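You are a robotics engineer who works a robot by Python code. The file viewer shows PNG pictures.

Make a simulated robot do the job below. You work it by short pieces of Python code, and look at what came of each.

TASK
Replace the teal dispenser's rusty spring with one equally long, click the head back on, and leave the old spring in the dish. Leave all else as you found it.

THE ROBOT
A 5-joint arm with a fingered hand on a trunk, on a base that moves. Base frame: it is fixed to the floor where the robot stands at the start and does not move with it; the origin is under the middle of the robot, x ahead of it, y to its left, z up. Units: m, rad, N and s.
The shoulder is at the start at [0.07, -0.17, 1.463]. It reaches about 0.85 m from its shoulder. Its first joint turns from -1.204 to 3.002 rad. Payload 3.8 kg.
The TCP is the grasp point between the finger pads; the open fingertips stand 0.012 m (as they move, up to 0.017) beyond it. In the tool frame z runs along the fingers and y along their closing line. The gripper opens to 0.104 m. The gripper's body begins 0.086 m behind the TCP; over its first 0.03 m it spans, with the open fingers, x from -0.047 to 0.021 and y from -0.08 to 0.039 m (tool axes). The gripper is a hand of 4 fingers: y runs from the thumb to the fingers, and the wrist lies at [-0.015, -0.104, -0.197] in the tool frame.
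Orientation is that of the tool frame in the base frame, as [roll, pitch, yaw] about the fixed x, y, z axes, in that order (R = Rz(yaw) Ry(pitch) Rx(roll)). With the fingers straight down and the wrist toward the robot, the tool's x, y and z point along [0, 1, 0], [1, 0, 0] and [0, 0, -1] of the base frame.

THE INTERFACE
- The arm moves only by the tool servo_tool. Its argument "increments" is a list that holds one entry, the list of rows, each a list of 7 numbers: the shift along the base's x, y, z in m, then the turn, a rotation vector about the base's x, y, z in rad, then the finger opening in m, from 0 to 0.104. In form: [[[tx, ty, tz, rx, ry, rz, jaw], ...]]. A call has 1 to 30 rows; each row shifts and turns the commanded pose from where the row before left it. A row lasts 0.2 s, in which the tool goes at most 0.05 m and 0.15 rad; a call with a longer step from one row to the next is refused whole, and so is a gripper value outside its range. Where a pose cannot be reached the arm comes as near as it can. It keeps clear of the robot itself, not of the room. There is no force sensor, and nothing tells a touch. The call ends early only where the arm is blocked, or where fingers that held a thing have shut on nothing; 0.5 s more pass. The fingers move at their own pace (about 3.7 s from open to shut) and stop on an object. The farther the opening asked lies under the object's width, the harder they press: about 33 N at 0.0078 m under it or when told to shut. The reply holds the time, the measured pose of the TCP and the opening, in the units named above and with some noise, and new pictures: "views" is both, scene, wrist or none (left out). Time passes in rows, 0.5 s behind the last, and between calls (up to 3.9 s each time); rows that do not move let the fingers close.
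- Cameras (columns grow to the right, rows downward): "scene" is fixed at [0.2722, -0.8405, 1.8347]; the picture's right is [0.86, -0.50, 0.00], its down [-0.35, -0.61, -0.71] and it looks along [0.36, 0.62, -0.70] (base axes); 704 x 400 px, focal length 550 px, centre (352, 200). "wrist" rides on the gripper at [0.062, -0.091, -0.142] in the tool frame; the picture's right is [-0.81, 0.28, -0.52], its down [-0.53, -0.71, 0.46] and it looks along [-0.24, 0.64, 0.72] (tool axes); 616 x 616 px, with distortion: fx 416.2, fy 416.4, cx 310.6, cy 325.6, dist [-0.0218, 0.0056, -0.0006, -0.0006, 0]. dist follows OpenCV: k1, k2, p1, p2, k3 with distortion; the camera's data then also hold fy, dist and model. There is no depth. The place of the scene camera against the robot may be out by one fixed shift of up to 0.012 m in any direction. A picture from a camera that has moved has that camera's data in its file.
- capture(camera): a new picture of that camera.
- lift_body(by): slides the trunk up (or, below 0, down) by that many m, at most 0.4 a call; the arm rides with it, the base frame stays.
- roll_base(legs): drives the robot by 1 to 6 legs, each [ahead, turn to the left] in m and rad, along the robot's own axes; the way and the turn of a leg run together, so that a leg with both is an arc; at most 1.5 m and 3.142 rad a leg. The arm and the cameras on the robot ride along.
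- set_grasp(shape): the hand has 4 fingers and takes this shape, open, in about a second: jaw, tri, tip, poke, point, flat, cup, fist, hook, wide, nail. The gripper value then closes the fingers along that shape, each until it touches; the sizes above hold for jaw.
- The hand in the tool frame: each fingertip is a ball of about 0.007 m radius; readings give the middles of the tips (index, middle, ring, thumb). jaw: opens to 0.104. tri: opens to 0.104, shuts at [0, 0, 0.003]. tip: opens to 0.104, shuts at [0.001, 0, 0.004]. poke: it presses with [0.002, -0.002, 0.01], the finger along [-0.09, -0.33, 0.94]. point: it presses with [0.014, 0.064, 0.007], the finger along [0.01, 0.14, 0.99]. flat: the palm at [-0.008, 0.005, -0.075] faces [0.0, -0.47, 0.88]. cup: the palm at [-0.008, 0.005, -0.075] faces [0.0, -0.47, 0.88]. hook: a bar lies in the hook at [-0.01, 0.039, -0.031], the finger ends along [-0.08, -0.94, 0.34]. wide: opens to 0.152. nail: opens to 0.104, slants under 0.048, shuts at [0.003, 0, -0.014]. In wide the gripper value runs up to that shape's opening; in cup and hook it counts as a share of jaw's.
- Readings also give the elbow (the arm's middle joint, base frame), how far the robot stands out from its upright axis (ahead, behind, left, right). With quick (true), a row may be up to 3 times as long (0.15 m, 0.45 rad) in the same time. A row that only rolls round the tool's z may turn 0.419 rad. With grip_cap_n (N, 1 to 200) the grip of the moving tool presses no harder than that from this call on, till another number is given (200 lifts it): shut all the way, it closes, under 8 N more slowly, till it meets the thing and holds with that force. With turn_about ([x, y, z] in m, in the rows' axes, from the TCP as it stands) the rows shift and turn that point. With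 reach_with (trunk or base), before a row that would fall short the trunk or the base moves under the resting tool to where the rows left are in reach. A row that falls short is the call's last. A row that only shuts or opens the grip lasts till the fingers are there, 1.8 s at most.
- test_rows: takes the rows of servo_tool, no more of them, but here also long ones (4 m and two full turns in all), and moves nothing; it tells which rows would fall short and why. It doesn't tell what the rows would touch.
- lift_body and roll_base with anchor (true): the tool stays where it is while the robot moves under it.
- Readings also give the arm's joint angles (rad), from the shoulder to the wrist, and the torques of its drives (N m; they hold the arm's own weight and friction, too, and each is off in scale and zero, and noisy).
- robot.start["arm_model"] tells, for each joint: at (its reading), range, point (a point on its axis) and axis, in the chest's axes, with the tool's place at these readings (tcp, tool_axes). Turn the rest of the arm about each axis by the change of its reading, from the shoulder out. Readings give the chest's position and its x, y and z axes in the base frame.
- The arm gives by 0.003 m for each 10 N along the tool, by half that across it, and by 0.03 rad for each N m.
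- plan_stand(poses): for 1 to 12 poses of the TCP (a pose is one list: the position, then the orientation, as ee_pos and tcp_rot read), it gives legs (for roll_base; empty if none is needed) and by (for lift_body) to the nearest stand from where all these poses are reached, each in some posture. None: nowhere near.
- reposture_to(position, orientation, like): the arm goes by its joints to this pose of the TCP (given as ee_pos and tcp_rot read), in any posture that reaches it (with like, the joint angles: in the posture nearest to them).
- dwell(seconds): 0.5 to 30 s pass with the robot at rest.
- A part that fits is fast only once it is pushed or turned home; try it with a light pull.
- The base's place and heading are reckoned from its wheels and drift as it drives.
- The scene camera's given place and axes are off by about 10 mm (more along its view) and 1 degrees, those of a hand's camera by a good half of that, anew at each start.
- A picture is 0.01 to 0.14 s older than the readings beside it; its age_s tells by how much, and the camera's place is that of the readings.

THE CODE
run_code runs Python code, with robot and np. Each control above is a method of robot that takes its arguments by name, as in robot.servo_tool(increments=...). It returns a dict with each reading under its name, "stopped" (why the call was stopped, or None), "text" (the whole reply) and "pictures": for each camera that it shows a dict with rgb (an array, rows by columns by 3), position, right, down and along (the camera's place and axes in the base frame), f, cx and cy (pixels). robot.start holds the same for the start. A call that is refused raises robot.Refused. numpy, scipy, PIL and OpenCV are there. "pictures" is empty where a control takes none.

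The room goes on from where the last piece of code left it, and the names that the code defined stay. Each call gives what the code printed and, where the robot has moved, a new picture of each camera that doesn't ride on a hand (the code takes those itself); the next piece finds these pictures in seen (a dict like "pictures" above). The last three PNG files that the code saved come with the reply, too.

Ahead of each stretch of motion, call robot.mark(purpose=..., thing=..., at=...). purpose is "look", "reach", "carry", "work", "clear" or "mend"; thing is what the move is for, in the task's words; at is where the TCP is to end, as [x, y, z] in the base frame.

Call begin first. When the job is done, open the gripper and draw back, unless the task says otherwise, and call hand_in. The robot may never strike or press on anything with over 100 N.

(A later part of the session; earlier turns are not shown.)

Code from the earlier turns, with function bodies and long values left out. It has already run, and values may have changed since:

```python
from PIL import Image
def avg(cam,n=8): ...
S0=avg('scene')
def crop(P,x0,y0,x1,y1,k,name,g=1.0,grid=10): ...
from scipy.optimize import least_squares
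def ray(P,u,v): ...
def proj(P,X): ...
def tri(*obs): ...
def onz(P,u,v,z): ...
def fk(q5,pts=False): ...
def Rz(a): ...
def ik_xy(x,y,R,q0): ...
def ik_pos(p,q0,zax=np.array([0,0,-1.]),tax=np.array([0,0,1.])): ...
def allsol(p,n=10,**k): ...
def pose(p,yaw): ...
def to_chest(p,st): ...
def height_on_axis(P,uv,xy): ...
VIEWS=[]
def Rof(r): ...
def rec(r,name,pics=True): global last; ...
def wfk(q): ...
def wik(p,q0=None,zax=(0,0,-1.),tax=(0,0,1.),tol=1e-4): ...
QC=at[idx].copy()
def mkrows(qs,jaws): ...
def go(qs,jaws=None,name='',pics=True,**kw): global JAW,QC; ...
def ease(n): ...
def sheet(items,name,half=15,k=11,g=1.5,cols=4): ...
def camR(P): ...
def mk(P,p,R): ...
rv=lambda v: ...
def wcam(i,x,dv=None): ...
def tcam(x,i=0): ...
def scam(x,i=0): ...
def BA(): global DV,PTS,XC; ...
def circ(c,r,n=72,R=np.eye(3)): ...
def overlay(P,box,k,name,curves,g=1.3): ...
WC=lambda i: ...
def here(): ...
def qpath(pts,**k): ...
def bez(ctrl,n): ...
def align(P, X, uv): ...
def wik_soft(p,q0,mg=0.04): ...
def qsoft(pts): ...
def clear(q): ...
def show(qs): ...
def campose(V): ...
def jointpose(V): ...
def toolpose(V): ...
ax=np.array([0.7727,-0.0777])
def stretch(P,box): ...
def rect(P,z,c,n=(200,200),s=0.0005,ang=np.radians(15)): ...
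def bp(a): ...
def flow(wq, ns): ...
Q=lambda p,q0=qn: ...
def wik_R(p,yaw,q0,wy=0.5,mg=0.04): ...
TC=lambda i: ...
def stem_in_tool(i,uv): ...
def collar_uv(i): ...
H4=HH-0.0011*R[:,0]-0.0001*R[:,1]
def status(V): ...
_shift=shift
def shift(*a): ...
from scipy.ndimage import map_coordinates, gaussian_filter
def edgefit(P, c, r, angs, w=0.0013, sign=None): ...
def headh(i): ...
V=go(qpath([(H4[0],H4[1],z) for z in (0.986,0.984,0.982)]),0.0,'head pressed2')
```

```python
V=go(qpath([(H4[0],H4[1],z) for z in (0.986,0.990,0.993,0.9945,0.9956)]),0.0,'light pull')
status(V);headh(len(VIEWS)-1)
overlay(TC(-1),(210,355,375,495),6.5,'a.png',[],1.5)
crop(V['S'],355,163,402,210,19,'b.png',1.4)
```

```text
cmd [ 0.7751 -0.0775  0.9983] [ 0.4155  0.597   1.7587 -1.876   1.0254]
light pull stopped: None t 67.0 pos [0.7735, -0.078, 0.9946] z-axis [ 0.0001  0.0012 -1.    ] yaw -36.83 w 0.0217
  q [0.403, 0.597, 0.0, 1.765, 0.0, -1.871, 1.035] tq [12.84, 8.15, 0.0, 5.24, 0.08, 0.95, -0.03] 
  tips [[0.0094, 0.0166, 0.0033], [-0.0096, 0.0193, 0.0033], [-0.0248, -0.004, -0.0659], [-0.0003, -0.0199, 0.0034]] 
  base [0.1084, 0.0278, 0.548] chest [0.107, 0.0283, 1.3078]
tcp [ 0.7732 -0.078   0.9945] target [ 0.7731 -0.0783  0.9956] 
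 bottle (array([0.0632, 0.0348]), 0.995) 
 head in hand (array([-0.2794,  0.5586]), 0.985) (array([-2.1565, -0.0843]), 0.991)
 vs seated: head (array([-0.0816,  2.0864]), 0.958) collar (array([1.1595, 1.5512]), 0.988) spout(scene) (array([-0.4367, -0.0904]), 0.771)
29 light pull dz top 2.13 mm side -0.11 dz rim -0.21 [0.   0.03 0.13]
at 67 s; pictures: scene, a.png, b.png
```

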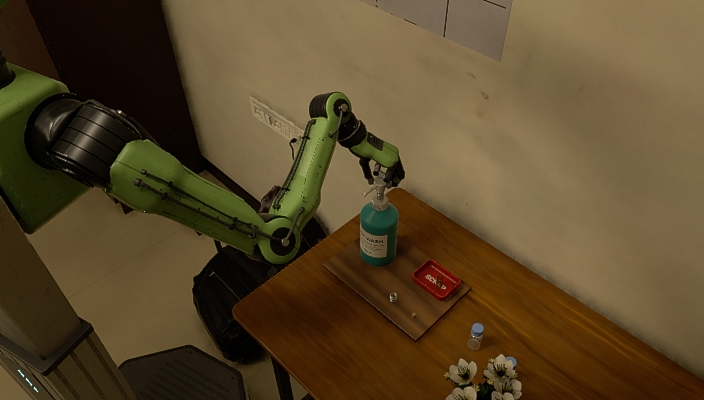

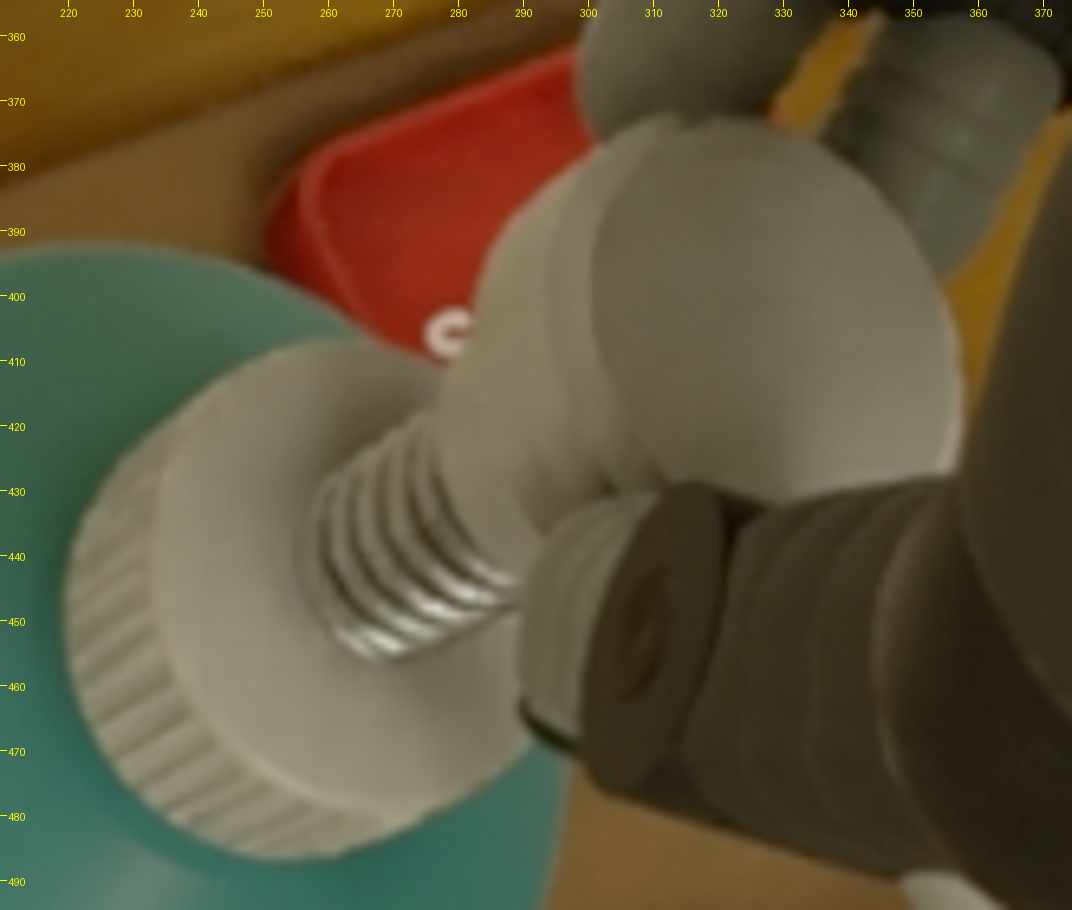

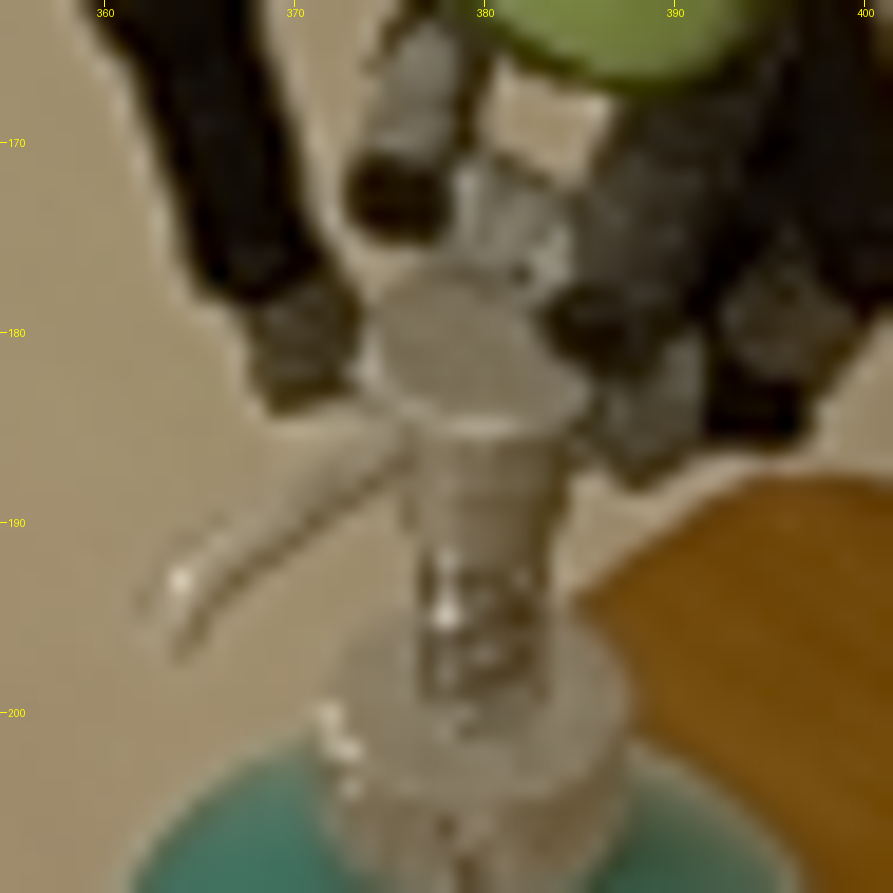

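```python
END=np.array([0.68,-0.07,1.09])
robot.mark(purpose='clear',thing="teal dispenser's head",at=END.tolist())
q1=Q((H4[0],H4[1],0.9932),QC)
V=go([q1,q1],[0.0,0.05],'head let go');headh(len(VIEWS)-1)
assert last['grip_width']>0.042
wq=[Q((H4[0],H4[1],1.028),QC),wik_soft((0.74,-0.075,1.07),QC),wik_soft(END,QC)]
qs=flow(wq,[4,3,4]);show(qs)
V=go(qs,0.05,'clear')
def pair(box,k,name):
    a=np.array(crop(S0,*box,k,'/tmp/x.bmp',1.3));b_=np.array(crop(V['S'],*box,k,'/tmp/x.bmp',1.3));Image.fromarray(np.hstack([a,b_])).save(name)
pair((352,168,402,220),13,'a.png');pair((315,165,525,400),3.2,'b.png')
crop(V['W'],0,200,460,616,2.2,'c.png',1.4,50)
print(shift(S0,V['S'],(357,172,392,192)),shift(S0,V['S'],(354,212,402,270)))
```

```text
cmd [ 0.7751 -0.0775  0.9959] [ 0.4109  0.596   1.7565 -1.8689  1.0264]
head let go stopped: None t 68.4 pos [0.773, -0.0774, 0.994] z-axis [ 0.0031  0.0014 -1.    ] yaw -36.83 w 0.0494
  q [0.405, 0.597, 0.0, 1.765, 0.0, -1.871, 1.035] tq [10.01, 5.91, 0.04, 4.4, 0.04, 0.42, -0.03] 
  tips [[0.0087, 0.0324, 0.0031], [-0.009, 0.0305, 0.0049], [-0.0248, -0.0077, -0.0563], [-0.0008, -0.0331, 0.0032]] 
  base [0.1084, 0.0278, 0.548] chest [0.1056, 0.0272, 1.308]
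30 head let go dz top 2.16 mm side -0.14 dz rim -0.01 [0.05 0.05 0.05]
[ 0.7732 -0.0781  0.9977] tilt 0.1 yaw -37 [ 0.42  0.6   1.76 -1.88  1.02] (-0.006, 0) step 0.005 0.006
[ 0.7733 -0.0778  1.0082] tilt 0.3 yaw -38 [ 0.45  0.6   1.76 -1.92  1.02] (0.005, 0) step 0.010 0.012
[ 0.7732 -0.0778  1.0199] tilt 0.4 yaw -38 [ 0.47  0.6   1.77 -1.95  1.01] (0.017, 0) step 0.012 0.009
[ 0.7731 -0.0783  1.028 ] tilt 0.0 yaw -38 [ 0.48  0.61  1.78 -1.97  1.  ] (0.025, 0) step 0.008 0.007
[ 0.7681 -0.0784  1.039 ] tilt 2.3 yaw -35 [ 0.46  0.62  1.85 -1.97  0.97] (0.036, 0) step 0.012 0.067
[ 0.7551 -0.0769  1.0561] tilt 6.5 yaw -29 [ 0.41  0.65  1.98 -1.97  0.92] (0.053, 0) step 0.022 0.120
[ 0.74  -0.075  1.07 ] tilt 10.4 yaw -25 [ 0.36  0.68  2.09 -1.97  0.89] (0.07, 0) step 0.021 0.102
[ 0.724  -0.0739  1.0784] tilt 13.5 yaw -22 [ 0.31  0.7   2.2  -1.97  0.9 ] (0.083, 0) step 0.018 0.072
[ 0.7044 -0.0724  1.0847] tilt 16.3 yaw -19 [ 0.25  0.73  2.31 -1.97  0.92] (0.097, 0) step 0.021 0.069
[ 0.6874 -0.0707  1.0886] tilt 18.2 yaw -17 [ 0.19  0.76  2.39 -1.97  0.94] (0.109, 0) step 0.018 0.052
[ 0.68   -0.07    1.0899] tilt 19.0 yaw -16 [ 0.17  0.77  2.43 -1.97  0.95] (0.115, 0) step 0.007 0.021
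cmd [ 0.682  -0.0692  1.0926] [ 0.1705  0.7674  2.4275 -1.9671  0.9507]
clear stopped: None t 71.0 pos [0.6797, -0.0695, 1.0921] z-axis [ 0.3071 -0.1093 -0.9454] yaw -16.25 w 0.0496
  q [0.162, 0.771, 0.0, 2.433, 0.0, -1.965, 0.956] tq [6.79, 6.38, 0.1, 2.84, 0.06, 0.56, -0.08] 
  tips [[0.0083, 0.0316, 0.0042], [-0.009, 0.0305, 0.0049], [-0.0248, -0.0077, -0.0563], [-0.0008, -0.0331, 0.0032]] 
  base [0.1084, 0.0278, 0.548] chest [0.1056, 0.0272, 1.308]
(array([ 1.4107, -1.8197]), 0.22) (array([-0.0204,  0.1679]), 0.969)
at 71 s; pictures: scene, a.png, b.png, c.png
```

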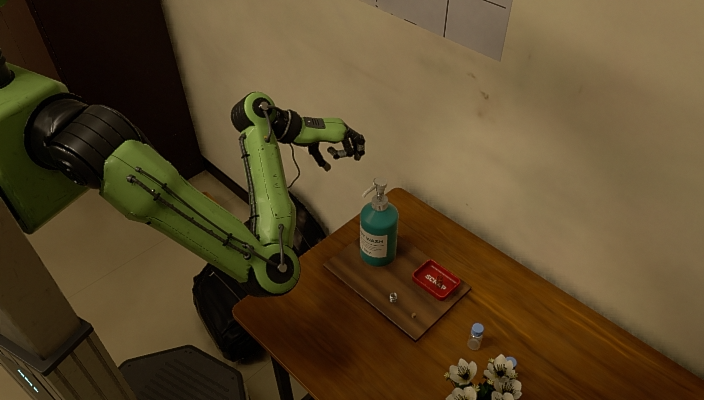

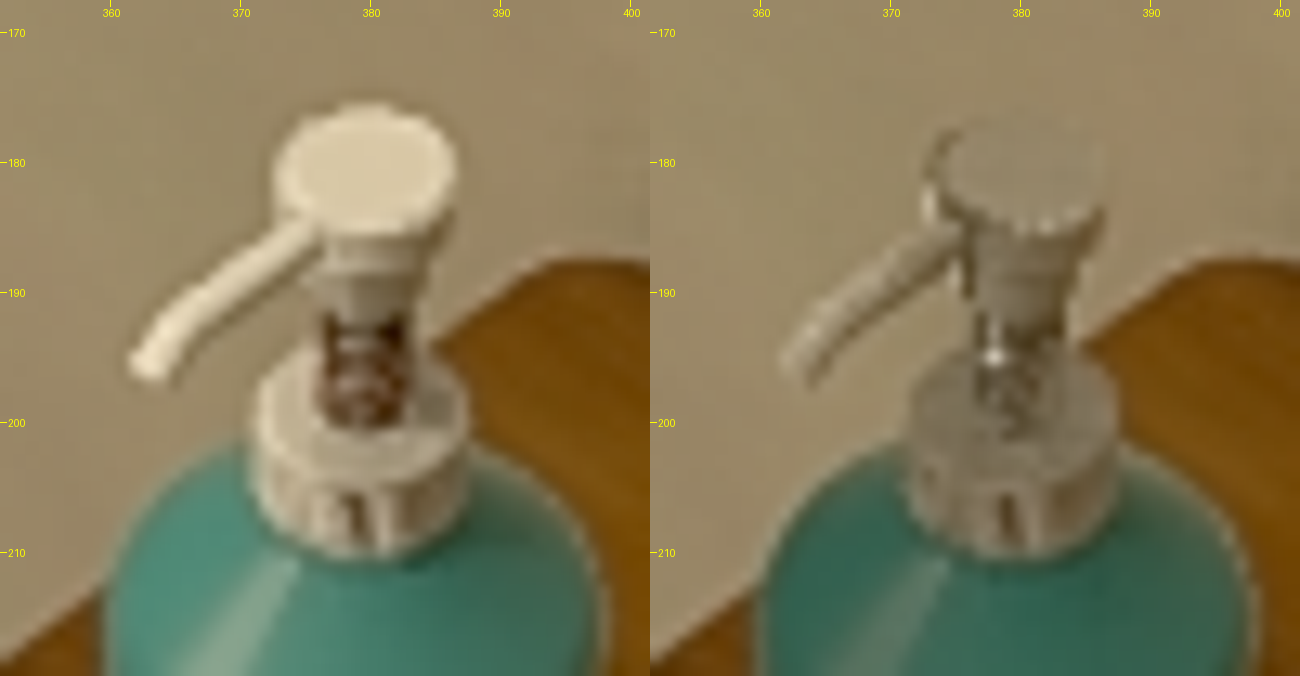

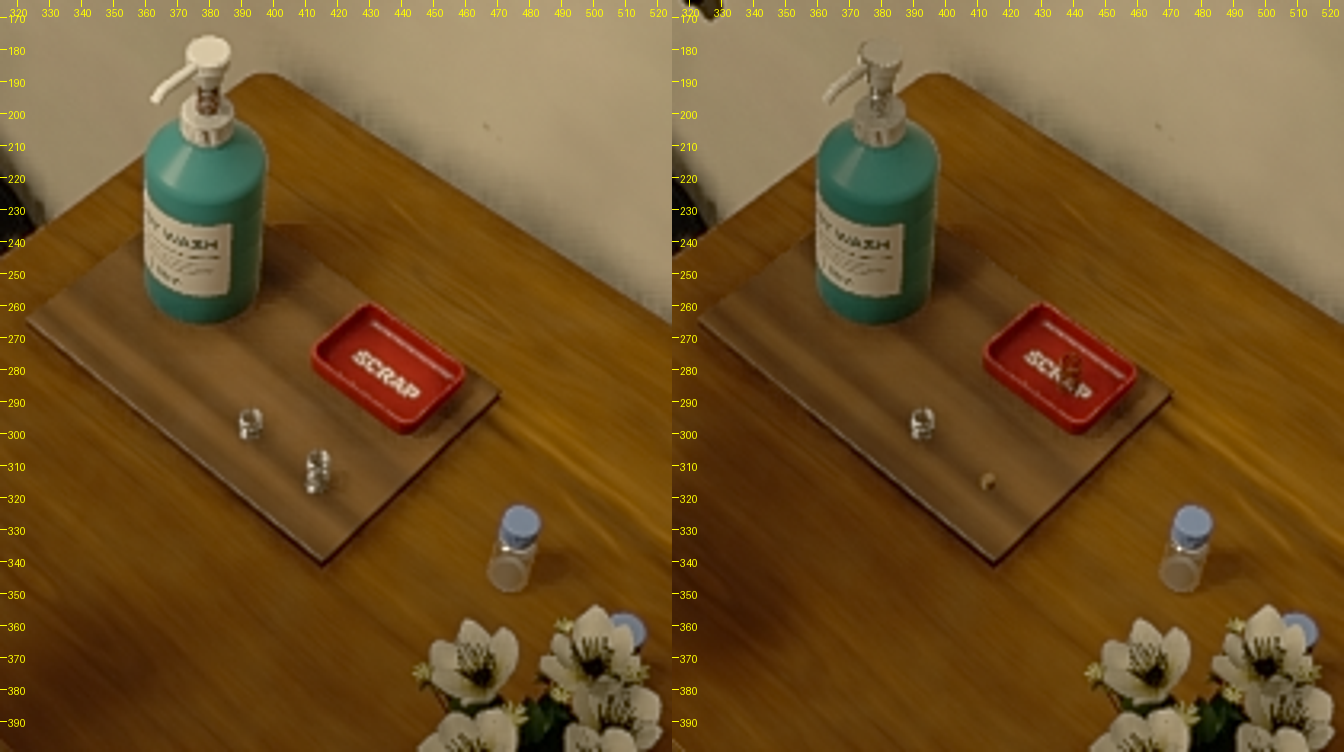

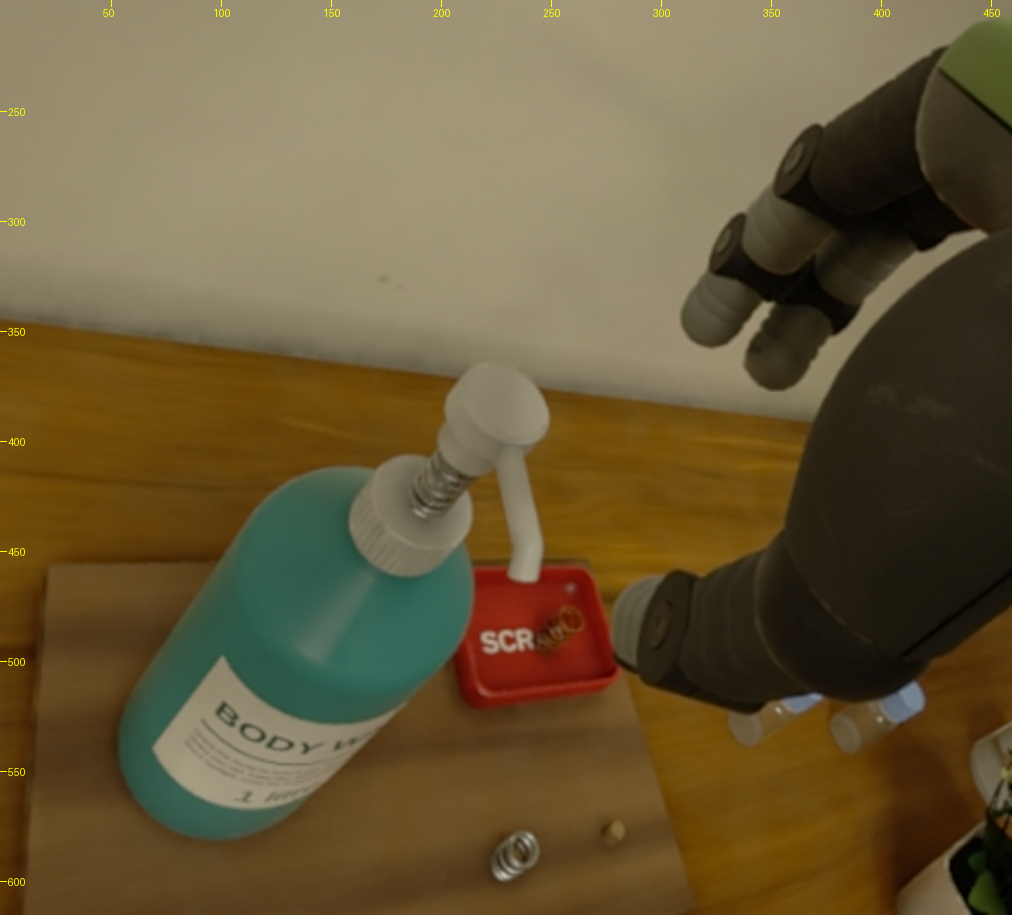

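Request:
hand_in()

```text
Handed in.
```

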